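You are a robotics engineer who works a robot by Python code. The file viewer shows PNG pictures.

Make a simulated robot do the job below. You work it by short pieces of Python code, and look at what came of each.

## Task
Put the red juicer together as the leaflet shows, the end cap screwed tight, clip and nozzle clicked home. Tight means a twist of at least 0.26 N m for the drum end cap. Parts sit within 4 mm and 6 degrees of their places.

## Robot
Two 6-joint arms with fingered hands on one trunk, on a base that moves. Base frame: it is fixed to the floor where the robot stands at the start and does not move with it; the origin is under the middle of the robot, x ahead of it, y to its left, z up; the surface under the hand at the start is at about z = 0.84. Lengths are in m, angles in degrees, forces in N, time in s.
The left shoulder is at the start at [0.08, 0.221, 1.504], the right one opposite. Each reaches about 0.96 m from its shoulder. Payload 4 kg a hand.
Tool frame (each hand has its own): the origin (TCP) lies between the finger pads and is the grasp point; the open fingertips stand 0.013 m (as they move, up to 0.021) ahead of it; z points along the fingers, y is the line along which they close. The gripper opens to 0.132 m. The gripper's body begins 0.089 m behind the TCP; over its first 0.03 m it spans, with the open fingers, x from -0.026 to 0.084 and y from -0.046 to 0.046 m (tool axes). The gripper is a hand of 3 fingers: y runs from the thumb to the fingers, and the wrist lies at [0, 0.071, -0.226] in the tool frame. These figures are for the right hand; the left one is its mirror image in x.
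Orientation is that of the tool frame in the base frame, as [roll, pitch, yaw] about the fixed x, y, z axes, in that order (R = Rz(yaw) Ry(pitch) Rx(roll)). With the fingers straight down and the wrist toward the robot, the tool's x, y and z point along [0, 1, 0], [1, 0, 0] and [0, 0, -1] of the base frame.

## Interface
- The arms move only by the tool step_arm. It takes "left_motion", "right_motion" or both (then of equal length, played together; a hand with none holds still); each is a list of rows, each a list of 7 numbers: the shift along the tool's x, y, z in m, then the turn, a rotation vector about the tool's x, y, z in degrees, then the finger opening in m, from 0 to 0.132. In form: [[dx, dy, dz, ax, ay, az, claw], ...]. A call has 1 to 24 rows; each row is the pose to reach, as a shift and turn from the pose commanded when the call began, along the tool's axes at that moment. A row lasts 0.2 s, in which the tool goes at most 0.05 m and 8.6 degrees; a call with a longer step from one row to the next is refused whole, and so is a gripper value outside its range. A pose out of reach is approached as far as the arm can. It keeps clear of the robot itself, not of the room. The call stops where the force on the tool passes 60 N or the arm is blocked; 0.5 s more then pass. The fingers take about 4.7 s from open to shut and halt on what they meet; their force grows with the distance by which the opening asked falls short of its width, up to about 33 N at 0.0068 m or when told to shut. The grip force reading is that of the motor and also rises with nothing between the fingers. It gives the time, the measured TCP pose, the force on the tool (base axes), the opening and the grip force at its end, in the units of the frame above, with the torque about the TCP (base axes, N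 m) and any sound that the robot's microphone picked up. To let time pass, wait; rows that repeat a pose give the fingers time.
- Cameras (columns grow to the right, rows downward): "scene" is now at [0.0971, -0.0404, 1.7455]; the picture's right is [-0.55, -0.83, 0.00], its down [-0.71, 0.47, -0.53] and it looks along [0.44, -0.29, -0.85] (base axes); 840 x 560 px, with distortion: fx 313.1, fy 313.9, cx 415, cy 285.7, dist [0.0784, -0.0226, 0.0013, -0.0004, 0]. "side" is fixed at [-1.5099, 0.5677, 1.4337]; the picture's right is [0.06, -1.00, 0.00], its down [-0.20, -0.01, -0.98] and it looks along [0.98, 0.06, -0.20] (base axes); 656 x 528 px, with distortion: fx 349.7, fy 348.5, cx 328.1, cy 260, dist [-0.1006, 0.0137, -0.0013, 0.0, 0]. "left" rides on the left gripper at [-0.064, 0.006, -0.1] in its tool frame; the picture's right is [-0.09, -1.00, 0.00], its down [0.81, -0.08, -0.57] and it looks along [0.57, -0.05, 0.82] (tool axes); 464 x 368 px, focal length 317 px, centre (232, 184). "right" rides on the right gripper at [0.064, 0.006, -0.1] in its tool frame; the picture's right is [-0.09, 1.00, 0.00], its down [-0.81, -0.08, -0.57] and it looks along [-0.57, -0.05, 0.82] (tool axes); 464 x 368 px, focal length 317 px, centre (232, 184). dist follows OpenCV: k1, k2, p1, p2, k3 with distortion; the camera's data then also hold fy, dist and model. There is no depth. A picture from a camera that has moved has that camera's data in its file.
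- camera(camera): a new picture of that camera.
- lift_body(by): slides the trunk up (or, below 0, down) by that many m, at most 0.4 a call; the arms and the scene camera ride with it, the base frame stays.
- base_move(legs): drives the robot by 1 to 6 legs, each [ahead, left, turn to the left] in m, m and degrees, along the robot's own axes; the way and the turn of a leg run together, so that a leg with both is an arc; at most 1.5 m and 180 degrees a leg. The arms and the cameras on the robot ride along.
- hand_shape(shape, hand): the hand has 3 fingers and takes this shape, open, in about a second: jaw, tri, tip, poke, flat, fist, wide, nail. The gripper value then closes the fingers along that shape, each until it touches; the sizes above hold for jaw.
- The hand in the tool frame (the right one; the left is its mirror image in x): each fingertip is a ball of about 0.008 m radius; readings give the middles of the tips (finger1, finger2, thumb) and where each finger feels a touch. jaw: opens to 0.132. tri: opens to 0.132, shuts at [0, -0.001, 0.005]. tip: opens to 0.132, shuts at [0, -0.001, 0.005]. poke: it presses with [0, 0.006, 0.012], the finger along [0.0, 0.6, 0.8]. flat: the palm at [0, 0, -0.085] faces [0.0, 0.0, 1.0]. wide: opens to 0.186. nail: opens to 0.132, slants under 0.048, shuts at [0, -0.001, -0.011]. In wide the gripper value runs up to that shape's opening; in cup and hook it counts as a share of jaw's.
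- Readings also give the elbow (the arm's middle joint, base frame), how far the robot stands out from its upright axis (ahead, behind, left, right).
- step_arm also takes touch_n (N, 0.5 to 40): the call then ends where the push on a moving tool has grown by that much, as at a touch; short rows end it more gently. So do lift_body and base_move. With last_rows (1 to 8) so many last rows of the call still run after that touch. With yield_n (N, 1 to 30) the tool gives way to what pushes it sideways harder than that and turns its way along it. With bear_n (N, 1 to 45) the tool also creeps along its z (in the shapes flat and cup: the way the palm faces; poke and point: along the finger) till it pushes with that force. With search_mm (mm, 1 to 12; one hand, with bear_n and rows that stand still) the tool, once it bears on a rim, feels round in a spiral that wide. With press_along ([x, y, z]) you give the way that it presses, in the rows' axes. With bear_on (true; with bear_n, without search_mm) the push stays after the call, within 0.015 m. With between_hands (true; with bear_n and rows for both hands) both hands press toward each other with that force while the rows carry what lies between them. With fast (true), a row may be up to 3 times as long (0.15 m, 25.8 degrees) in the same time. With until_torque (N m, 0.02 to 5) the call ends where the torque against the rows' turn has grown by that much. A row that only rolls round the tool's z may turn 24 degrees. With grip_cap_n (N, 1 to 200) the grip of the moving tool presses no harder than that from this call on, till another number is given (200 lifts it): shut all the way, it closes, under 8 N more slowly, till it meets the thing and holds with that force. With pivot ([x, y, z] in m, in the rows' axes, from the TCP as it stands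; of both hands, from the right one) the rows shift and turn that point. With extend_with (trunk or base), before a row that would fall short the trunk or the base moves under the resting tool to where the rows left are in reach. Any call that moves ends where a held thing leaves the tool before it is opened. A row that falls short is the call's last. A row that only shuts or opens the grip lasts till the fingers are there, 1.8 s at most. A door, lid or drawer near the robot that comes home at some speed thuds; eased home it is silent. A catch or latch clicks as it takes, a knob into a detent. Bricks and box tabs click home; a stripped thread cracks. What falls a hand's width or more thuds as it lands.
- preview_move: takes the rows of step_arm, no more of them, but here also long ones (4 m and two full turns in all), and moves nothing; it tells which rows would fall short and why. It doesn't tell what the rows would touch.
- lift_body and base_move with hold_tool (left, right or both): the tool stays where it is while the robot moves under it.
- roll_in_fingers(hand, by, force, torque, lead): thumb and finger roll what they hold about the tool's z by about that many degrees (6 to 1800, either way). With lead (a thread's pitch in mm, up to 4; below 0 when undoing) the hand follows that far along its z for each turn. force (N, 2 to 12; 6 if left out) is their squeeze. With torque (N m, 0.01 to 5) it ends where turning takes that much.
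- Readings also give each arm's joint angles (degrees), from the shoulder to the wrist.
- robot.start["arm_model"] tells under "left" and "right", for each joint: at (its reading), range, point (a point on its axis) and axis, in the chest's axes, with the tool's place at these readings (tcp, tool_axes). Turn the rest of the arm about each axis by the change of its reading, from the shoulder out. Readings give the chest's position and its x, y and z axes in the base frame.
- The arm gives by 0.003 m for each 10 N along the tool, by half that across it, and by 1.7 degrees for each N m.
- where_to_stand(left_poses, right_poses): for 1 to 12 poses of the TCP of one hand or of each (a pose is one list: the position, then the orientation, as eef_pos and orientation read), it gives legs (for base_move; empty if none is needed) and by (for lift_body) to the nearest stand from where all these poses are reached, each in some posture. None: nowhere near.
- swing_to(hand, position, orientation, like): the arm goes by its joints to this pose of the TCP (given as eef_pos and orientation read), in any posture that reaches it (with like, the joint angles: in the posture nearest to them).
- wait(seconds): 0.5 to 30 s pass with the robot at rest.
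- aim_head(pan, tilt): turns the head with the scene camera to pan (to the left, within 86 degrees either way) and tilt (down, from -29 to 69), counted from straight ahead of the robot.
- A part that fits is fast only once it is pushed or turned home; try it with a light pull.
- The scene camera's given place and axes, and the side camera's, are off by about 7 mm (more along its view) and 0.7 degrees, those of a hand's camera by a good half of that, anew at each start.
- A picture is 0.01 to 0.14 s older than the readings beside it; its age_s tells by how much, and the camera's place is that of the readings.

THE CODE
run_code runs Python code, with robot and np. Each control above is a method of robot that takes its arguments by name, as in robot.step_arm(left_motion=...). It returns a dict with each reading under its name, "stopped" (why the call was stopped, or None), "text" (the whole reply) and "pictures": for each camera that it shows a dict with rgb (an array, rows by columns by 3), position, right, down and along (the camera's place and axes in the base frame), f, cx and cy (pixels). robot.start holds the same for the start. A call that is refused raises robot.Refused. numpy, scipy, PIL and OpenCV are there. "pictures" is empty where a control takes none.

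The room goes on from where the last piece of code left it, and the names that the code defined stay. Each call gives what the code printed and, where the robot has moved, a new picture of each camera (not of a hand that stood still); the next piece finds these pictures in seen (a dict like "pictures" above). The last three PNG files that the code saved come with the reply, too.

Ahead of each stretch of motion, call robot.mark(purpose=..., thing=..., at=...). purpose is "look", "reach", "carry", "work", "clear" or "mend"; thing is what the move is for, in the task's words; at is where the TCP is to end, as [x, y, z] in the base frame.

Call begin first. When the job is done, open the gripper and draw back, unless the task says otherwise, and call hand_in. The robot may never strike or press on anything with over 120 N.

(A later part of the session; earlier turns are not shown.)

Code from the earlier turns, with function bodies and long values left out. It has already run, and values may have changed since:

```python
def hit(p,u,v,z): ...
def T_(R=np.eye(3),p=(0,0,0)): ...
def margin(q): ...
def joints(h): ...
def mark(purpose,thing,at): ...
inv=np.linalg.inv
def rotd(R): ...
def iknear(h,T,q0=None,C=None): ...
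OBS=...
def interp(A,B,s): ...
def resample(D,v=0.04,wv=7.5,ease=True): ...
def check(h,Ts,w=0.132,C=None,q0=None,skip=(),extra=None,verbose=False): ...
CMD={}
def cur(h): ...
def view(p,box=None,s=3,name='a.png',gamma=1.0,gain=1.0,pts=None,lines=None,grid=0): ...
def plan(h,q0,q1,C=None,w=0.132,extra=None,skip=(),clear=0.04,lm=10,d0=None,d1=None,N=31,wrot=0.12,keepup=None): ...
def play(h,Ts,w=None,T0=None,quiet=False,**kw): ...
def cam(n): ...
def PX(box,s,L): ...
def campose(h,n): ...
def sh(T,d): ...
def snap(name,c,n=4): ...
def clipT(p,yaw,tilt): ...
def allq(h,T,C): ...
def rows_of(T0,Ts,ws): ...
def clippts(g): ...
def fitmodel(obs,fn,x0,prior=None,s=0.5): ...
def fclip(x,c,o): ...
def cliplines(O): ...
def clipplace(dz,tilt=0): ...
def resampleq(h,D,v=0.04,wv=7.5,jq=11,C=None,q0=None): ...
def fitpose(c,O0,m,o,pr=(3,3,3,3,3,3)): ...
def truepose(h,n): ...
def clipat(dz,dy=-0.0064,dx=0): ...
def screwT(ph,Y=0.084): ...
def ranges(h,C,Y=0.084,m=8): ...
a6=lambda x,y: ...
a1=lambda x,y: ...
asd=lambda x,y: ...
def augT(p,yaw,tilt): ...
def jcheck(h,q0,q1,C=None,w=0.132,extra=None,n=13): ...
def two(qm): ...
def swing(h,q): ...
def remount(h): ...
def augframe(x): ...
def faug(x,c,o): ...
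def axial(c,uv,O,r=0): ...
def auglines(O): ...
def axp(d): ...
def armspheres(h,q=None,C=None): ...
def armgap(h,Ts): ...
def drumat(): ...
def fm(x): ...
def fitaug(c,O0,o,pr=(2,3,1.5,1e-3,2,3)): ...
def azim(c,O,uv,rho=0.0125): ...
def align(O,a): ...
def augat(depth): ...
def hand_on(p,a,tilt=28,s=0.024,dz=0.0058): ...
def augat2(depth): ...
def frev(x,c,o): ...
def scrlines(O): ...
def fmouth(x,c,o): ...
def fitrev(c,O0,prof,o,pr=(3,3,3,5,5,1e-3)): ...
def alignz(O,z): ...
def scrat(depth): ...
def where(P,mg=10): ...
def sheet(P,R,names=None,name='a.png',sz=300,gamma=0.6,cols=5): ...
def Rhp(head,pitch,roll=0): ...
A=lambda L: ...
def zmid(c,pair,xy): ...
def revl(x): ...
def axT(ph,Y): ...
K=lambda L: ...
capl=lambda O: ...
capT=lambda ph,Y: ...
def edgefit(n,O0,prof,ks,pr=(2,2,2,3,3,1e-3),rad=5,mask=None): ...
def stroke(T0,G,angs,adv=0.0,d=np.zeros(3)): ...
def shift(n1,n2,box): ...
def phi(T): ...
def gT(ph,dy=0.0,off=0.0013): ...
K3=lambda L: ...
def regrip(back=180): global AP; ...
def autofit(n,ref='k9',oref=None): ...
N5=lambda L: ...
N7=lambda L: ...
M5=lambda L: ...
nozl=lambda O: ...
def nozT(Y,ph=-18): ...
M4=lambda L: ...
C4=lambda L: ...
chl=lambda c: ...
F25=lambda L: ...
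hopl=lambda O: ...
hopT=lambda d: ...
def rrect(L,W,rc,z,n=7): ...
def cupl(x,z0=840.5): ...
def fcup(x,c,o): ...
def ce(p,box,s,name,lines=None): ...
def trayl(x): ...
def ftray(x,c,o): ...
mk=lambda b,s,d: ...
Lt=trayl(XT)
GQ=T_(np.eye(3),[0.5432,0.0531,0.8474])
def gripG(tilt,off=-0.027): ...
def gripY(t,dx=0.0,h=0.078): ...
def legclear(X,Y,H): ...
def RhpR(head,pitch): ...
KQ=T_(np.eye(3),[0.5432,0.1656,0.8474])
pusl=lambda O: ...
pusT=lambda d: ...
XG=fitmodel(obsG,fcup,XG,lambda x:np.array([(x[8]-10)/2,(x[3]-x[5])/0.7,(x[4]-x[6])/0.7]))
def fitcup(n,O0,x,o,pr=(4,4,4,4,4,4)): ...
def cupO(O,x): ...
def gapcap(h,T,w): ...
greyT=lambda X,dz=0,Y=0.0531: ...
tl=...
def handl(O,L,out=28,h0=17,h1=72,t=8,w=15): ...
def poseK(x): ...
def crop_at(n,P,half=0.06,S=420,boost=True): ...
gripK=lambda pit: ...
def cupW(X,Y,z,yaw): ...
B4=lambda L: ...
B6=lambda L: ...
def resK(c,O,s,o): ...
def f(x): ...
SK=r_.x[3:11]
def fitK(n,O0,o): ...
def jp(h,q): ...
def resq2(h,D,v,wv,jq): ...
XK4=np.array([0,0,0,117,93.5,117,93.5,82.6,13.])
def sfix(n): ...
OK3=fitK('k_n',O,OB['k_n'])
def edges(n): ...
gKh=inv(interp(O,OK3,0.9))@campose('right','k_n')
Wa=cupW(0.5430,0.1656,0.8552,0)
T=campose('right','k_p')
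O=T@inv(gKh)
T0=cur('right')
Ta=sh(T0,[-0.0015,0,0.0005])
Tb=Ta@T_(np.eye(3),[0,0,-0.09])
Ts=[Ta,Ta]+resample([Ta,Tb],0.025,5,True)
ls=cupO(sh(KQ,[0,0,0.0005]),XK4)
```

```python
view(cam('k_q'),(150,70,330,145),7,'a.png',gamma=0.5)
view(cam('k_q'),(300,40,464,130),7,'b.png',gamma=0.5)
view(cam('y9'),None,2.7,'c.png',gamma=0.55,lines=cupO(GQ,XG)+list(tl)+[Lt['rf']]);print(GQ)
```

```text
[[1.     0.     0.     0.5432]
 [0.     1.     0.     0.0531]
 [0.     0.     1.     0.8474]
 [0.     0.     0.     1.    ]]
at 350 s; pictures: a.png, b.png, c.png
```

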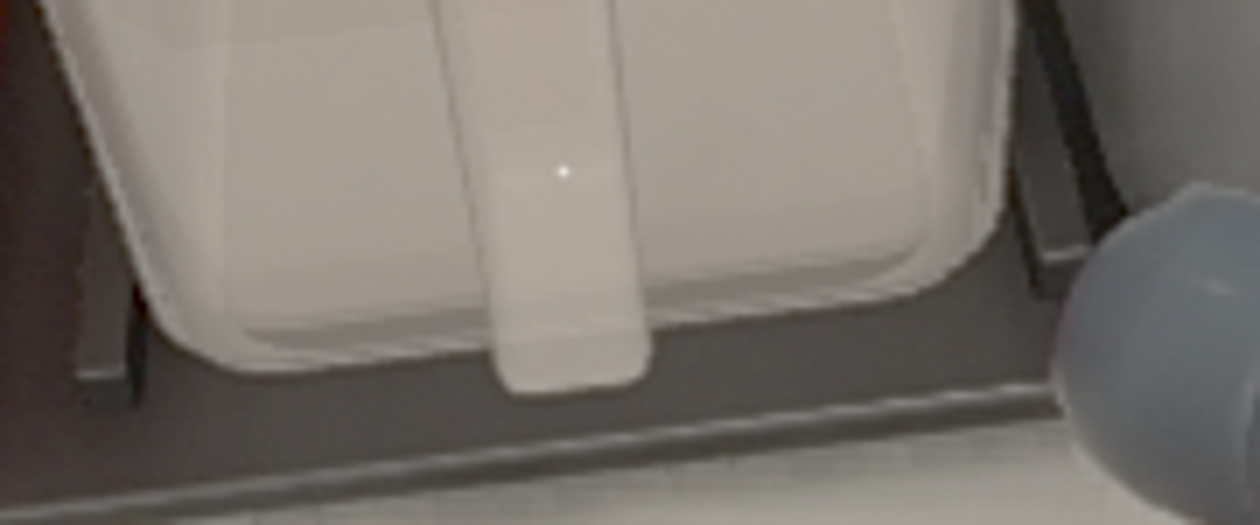

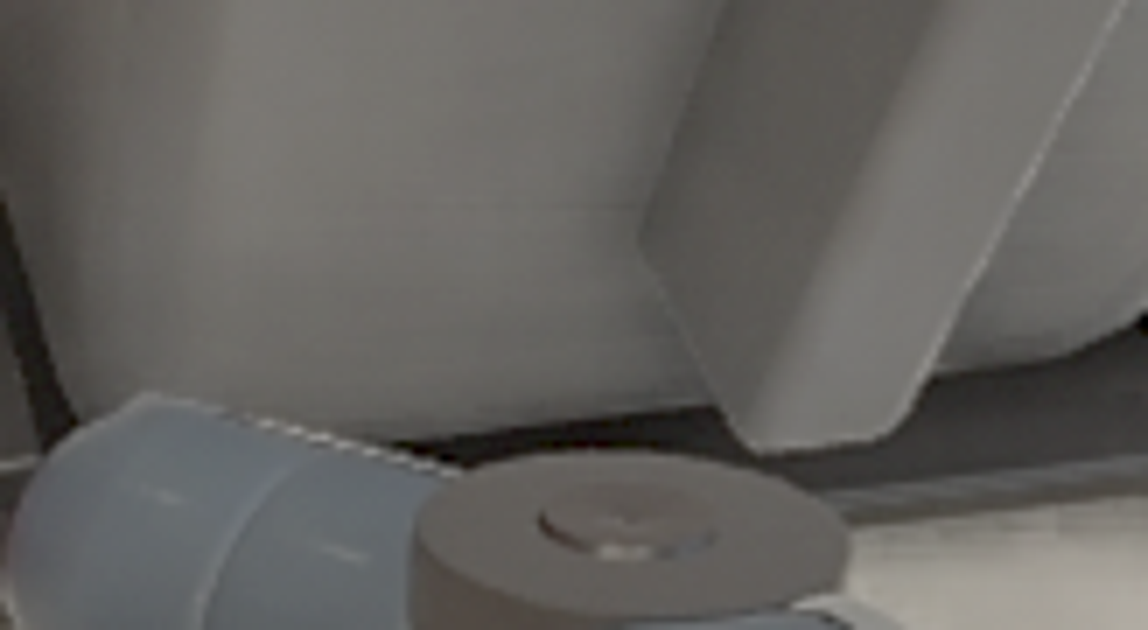

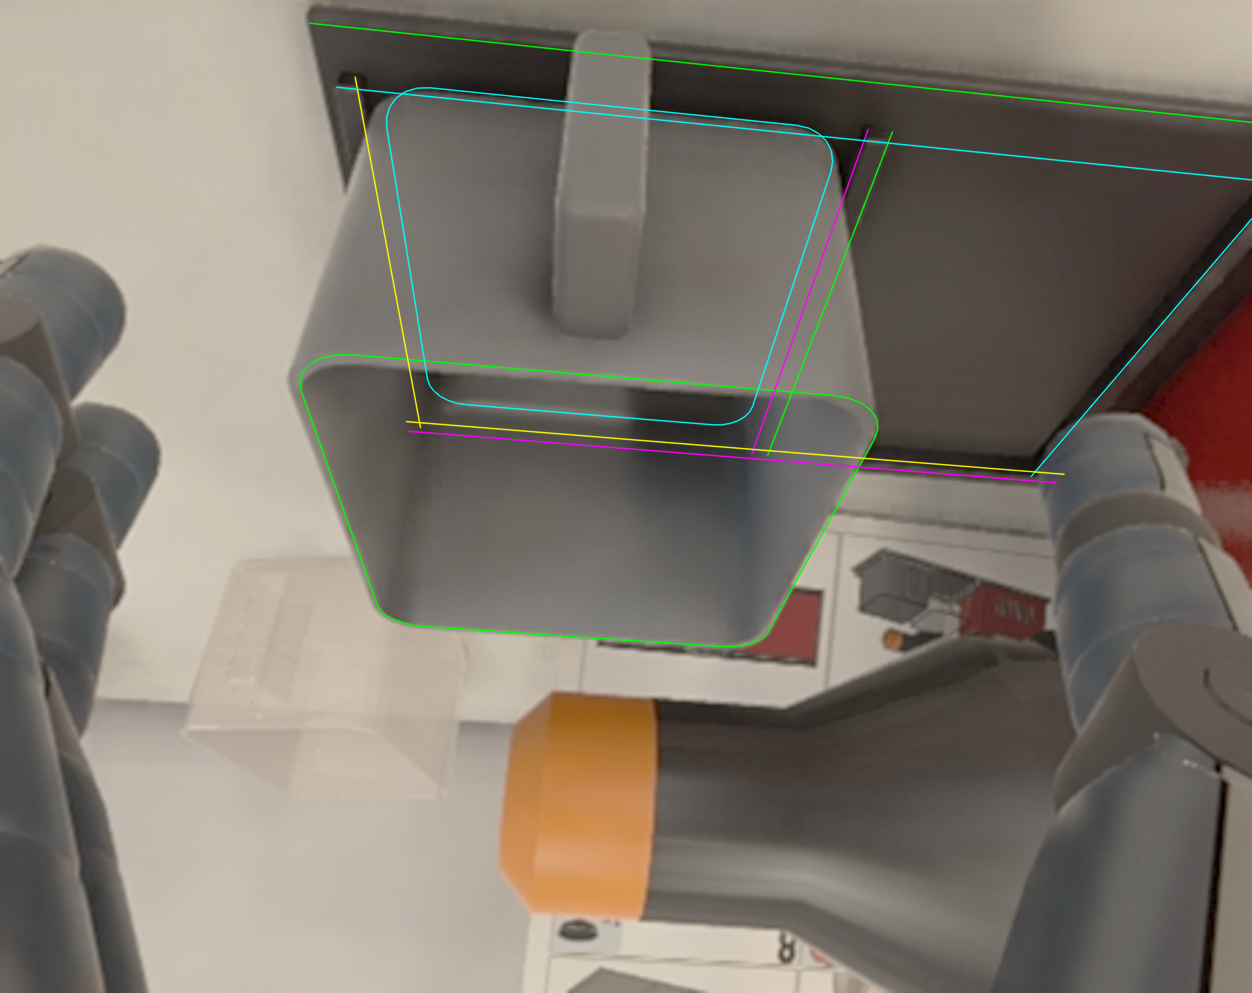

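```python
c=cam('k_q');H=lambda b,L,z:[(hit(c,*uv,z)[:2]*1000).round(1).tolist() for uv in PX(b,7,L)]
print('rib feet',H((150,70),[(135,406),(1036,299)],0.8474));print('rib tops',H((150,70),[(126,373),(1041,259)],0.853))
kb=H((150,70),[(290,373),(480,351),(680,327),(880,301)],0.8474);print('clear bottom',kb)
gb=H((300,40),[(420,442),(700,405),(950,373),(1030,362)],0.8474);print('grey bottom',gb)
print('clear rim',[(hit(c,*uv,0.8474+0.083)[:2]*1000).round(1).tolist() for uv in PX((100,0),3.5,[(200,62),(440,30),(125,35)])])
Te=T_(RhpR(22,18),[0.36,0.0,1.04]);q0=joints('right');q1=iknear('right',Te,q0);print(q1.round(0))
OBS['clear']=([0.453,0.117,0.84],[0.604,0.214,0.932])
D=plan('right',q0,q1,w=0.11,clear=0.07);Ts=resq2('right',D,0.035,6,12);check('right',Ts,0.11,verbose=True);print(armgap('right',Ts))
```

```text
rib feet [[484.6, 213.9], [484.5, 116.3]]
rib tops [[484.1, 213.3], [484.6, 116.1]]
clear bottom [[486.8, 196.8], [486.7, 176.0], [486.7, 154.2], [487.0, 132.6]]
grey bottom [[486.8, 70.0], [487.3, 40.6], [487.6, 14.7], [487.8, 6.4]]
clear rim [[485.2, 198.1], [485.0, 160.7], [496.4, 211.2]]
[-45. -15. 136.  25. -48.  79.]
0 [0.3697 0.1569 0.9394] [-70.   8.  96. -42. -40. 146.] (0.0697, 'clear', 0)
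1 [0.368  0.1316 0.9546] [-67.   3. 104. -32. -38. 135.] (0.0726, 'ghandle', 1)
2 [0.3699 0.1142 0.9665] [-64.  -1. 109. -23. -35. 124.] (0.0695, 'ghandle', 1)
3 [0.3725 0.0926 0.9779] [-61.  -4. 114. -13. -33. 112.] (0.0709, 'ghandle', 1)
4 [0.3772 0.0724 0.9882] [-57.  -8. 117.  -2. -30. 101.] (0.0758, 'ghandle', 1)
5 [0.3813 0.0597 0.9944] [-54. -10. 118.   8. -26.  90.] (0.0805, 'ghandle', 1)
6 [0.3802 0.0331 1.0101] [-50. -13. 125.  17. -33.  82.] (0.0983, 'grey', 1)
7 [0.3684 0.0099 1.0301] [-46. -15. 132.  23. -43.  80.] (0.1155, 'table2', 19)
8 [0.36   0.     1.0403] [-45. -15. 136.  26. -48.  79.] (0.1142, 'table2', 19)
rows 9 margin (11.2, 8) clear (0.0695, 'ghandle', 1, 2) max joint step 11.3 end [-45. -15. 136.  26. -48.  79.]
[0.115, 0.141, 0.168, 0.192, 0.214, 0.23, 0.243, 0.248, 0.247]
at 350 s; pictures: none, as the robot has not moved
```

```python
Te=T_(RhpR(18,22),[0.335,0.04,1.01])
D=[interp(cur('right'),Te,u) for u in np.linspace(0,1,30)];Ts=resq2('right',D,0.03,6,12);q=check('right',Ts,0.11);print(armgap('right',Ts));assert margin(q)>8
mark('clear','clear cup',Te[:3,3]);r=play('right',Ts,np.linspace(0.06,0.10,len(Ts)))
s=snap('s_end','scene');view(s,(175,110,405,310),5,'a.png',gamma=0.7)
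```

```text
rows 7 margin (16.2, 6) clear (0.0637, 'clear', 0, 0) max joint step 8.8 end [-57. -13. 131.   5. -45. 100.]
[0.117, 0.133, 0.152, 0.169, 0.187, 0.197, 0.204]
right t 352.1 stopped: None | p [0.3377 0.0398 1.0081] z [ 0.883  0.282 -0.376] y [ 0.304 -0.953 -0.001] | F [ 0.1 -0.6 -0.1] M [0.04 0.03 0.03] w 0.1004 g 0.1 q [-57.9 -12.4 130.7   3.1 -45.  101.9]
   > right joints allow a turn about the tool's z of: [30.0, -120.0]
   err [ 2.7 -0.2 -1.9] [ 0.04  0.12 -0.31]
at 352 s; pictures: scene, right, side, a.png
```

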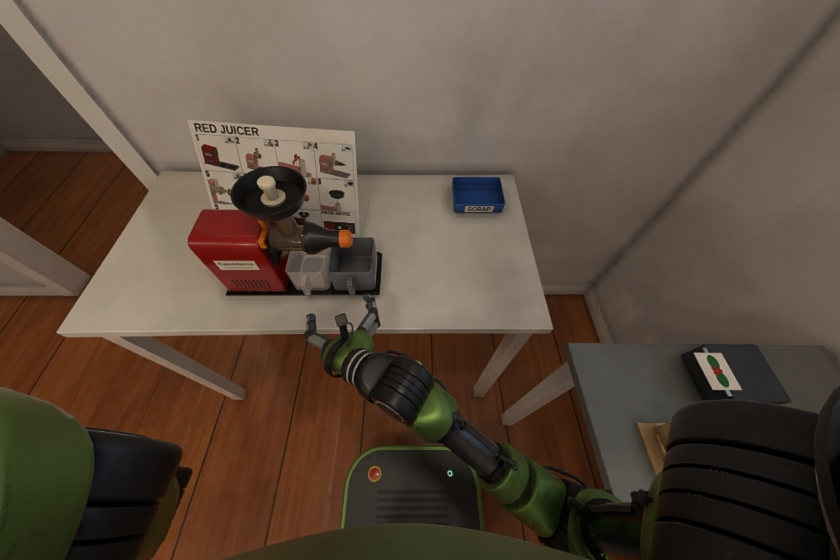

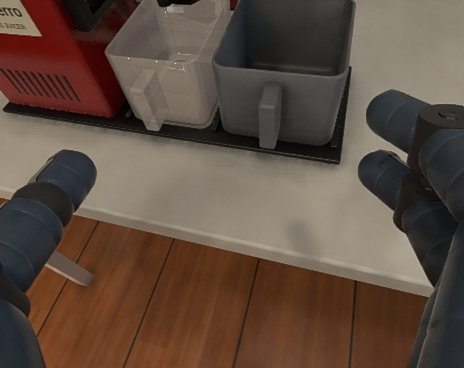

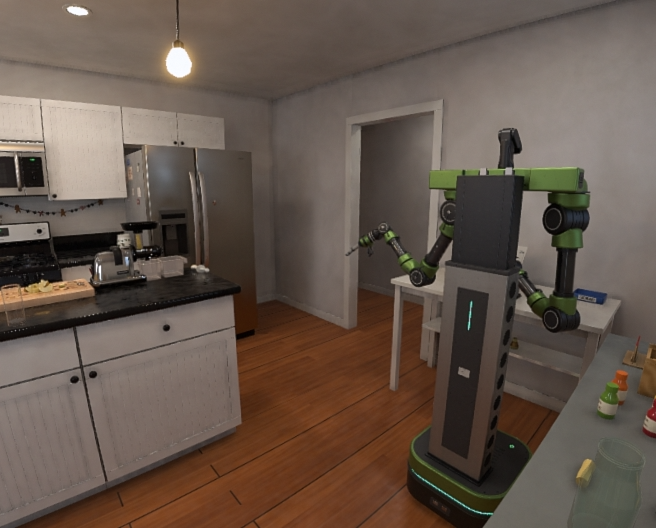

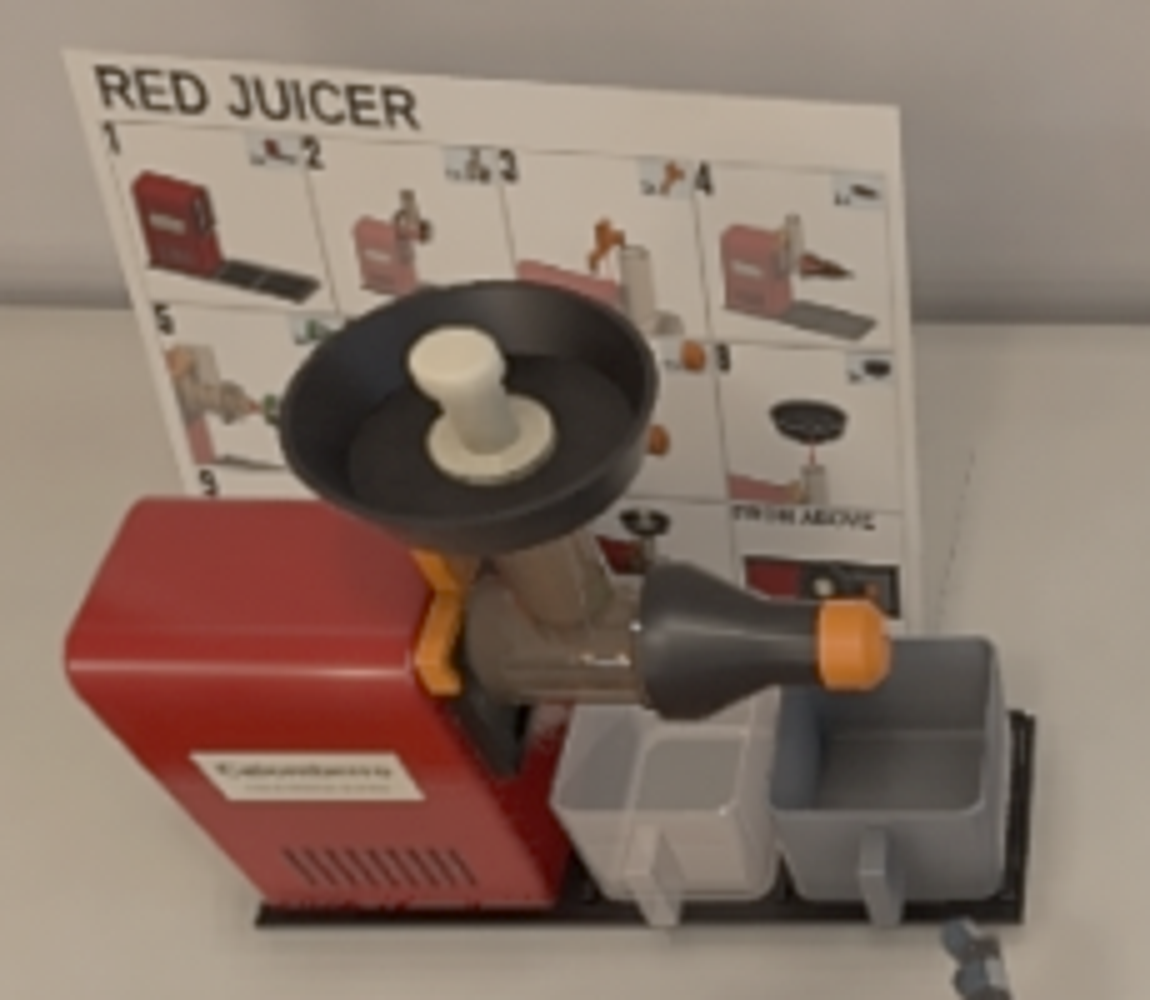

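```python
snap('k_end','right');view(cam('k_end'),(70,0,380,175),4,'a.png',gamma=0.6,lines=cupO(KQ,XK4)+cupO(GQ,XG)+[Lt['pf'],Lt['et']])
```

```text
at 352 s; pictures: a.png
```

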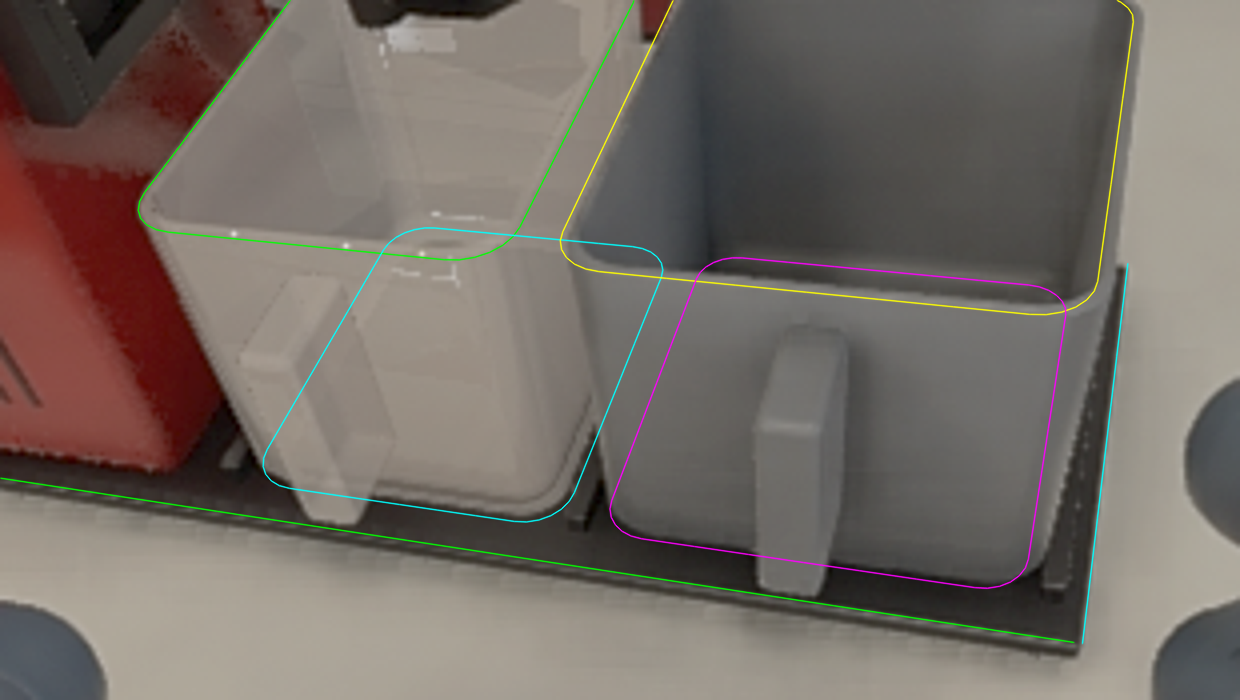

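Request:
hand_in()

```text
Handed in.
```

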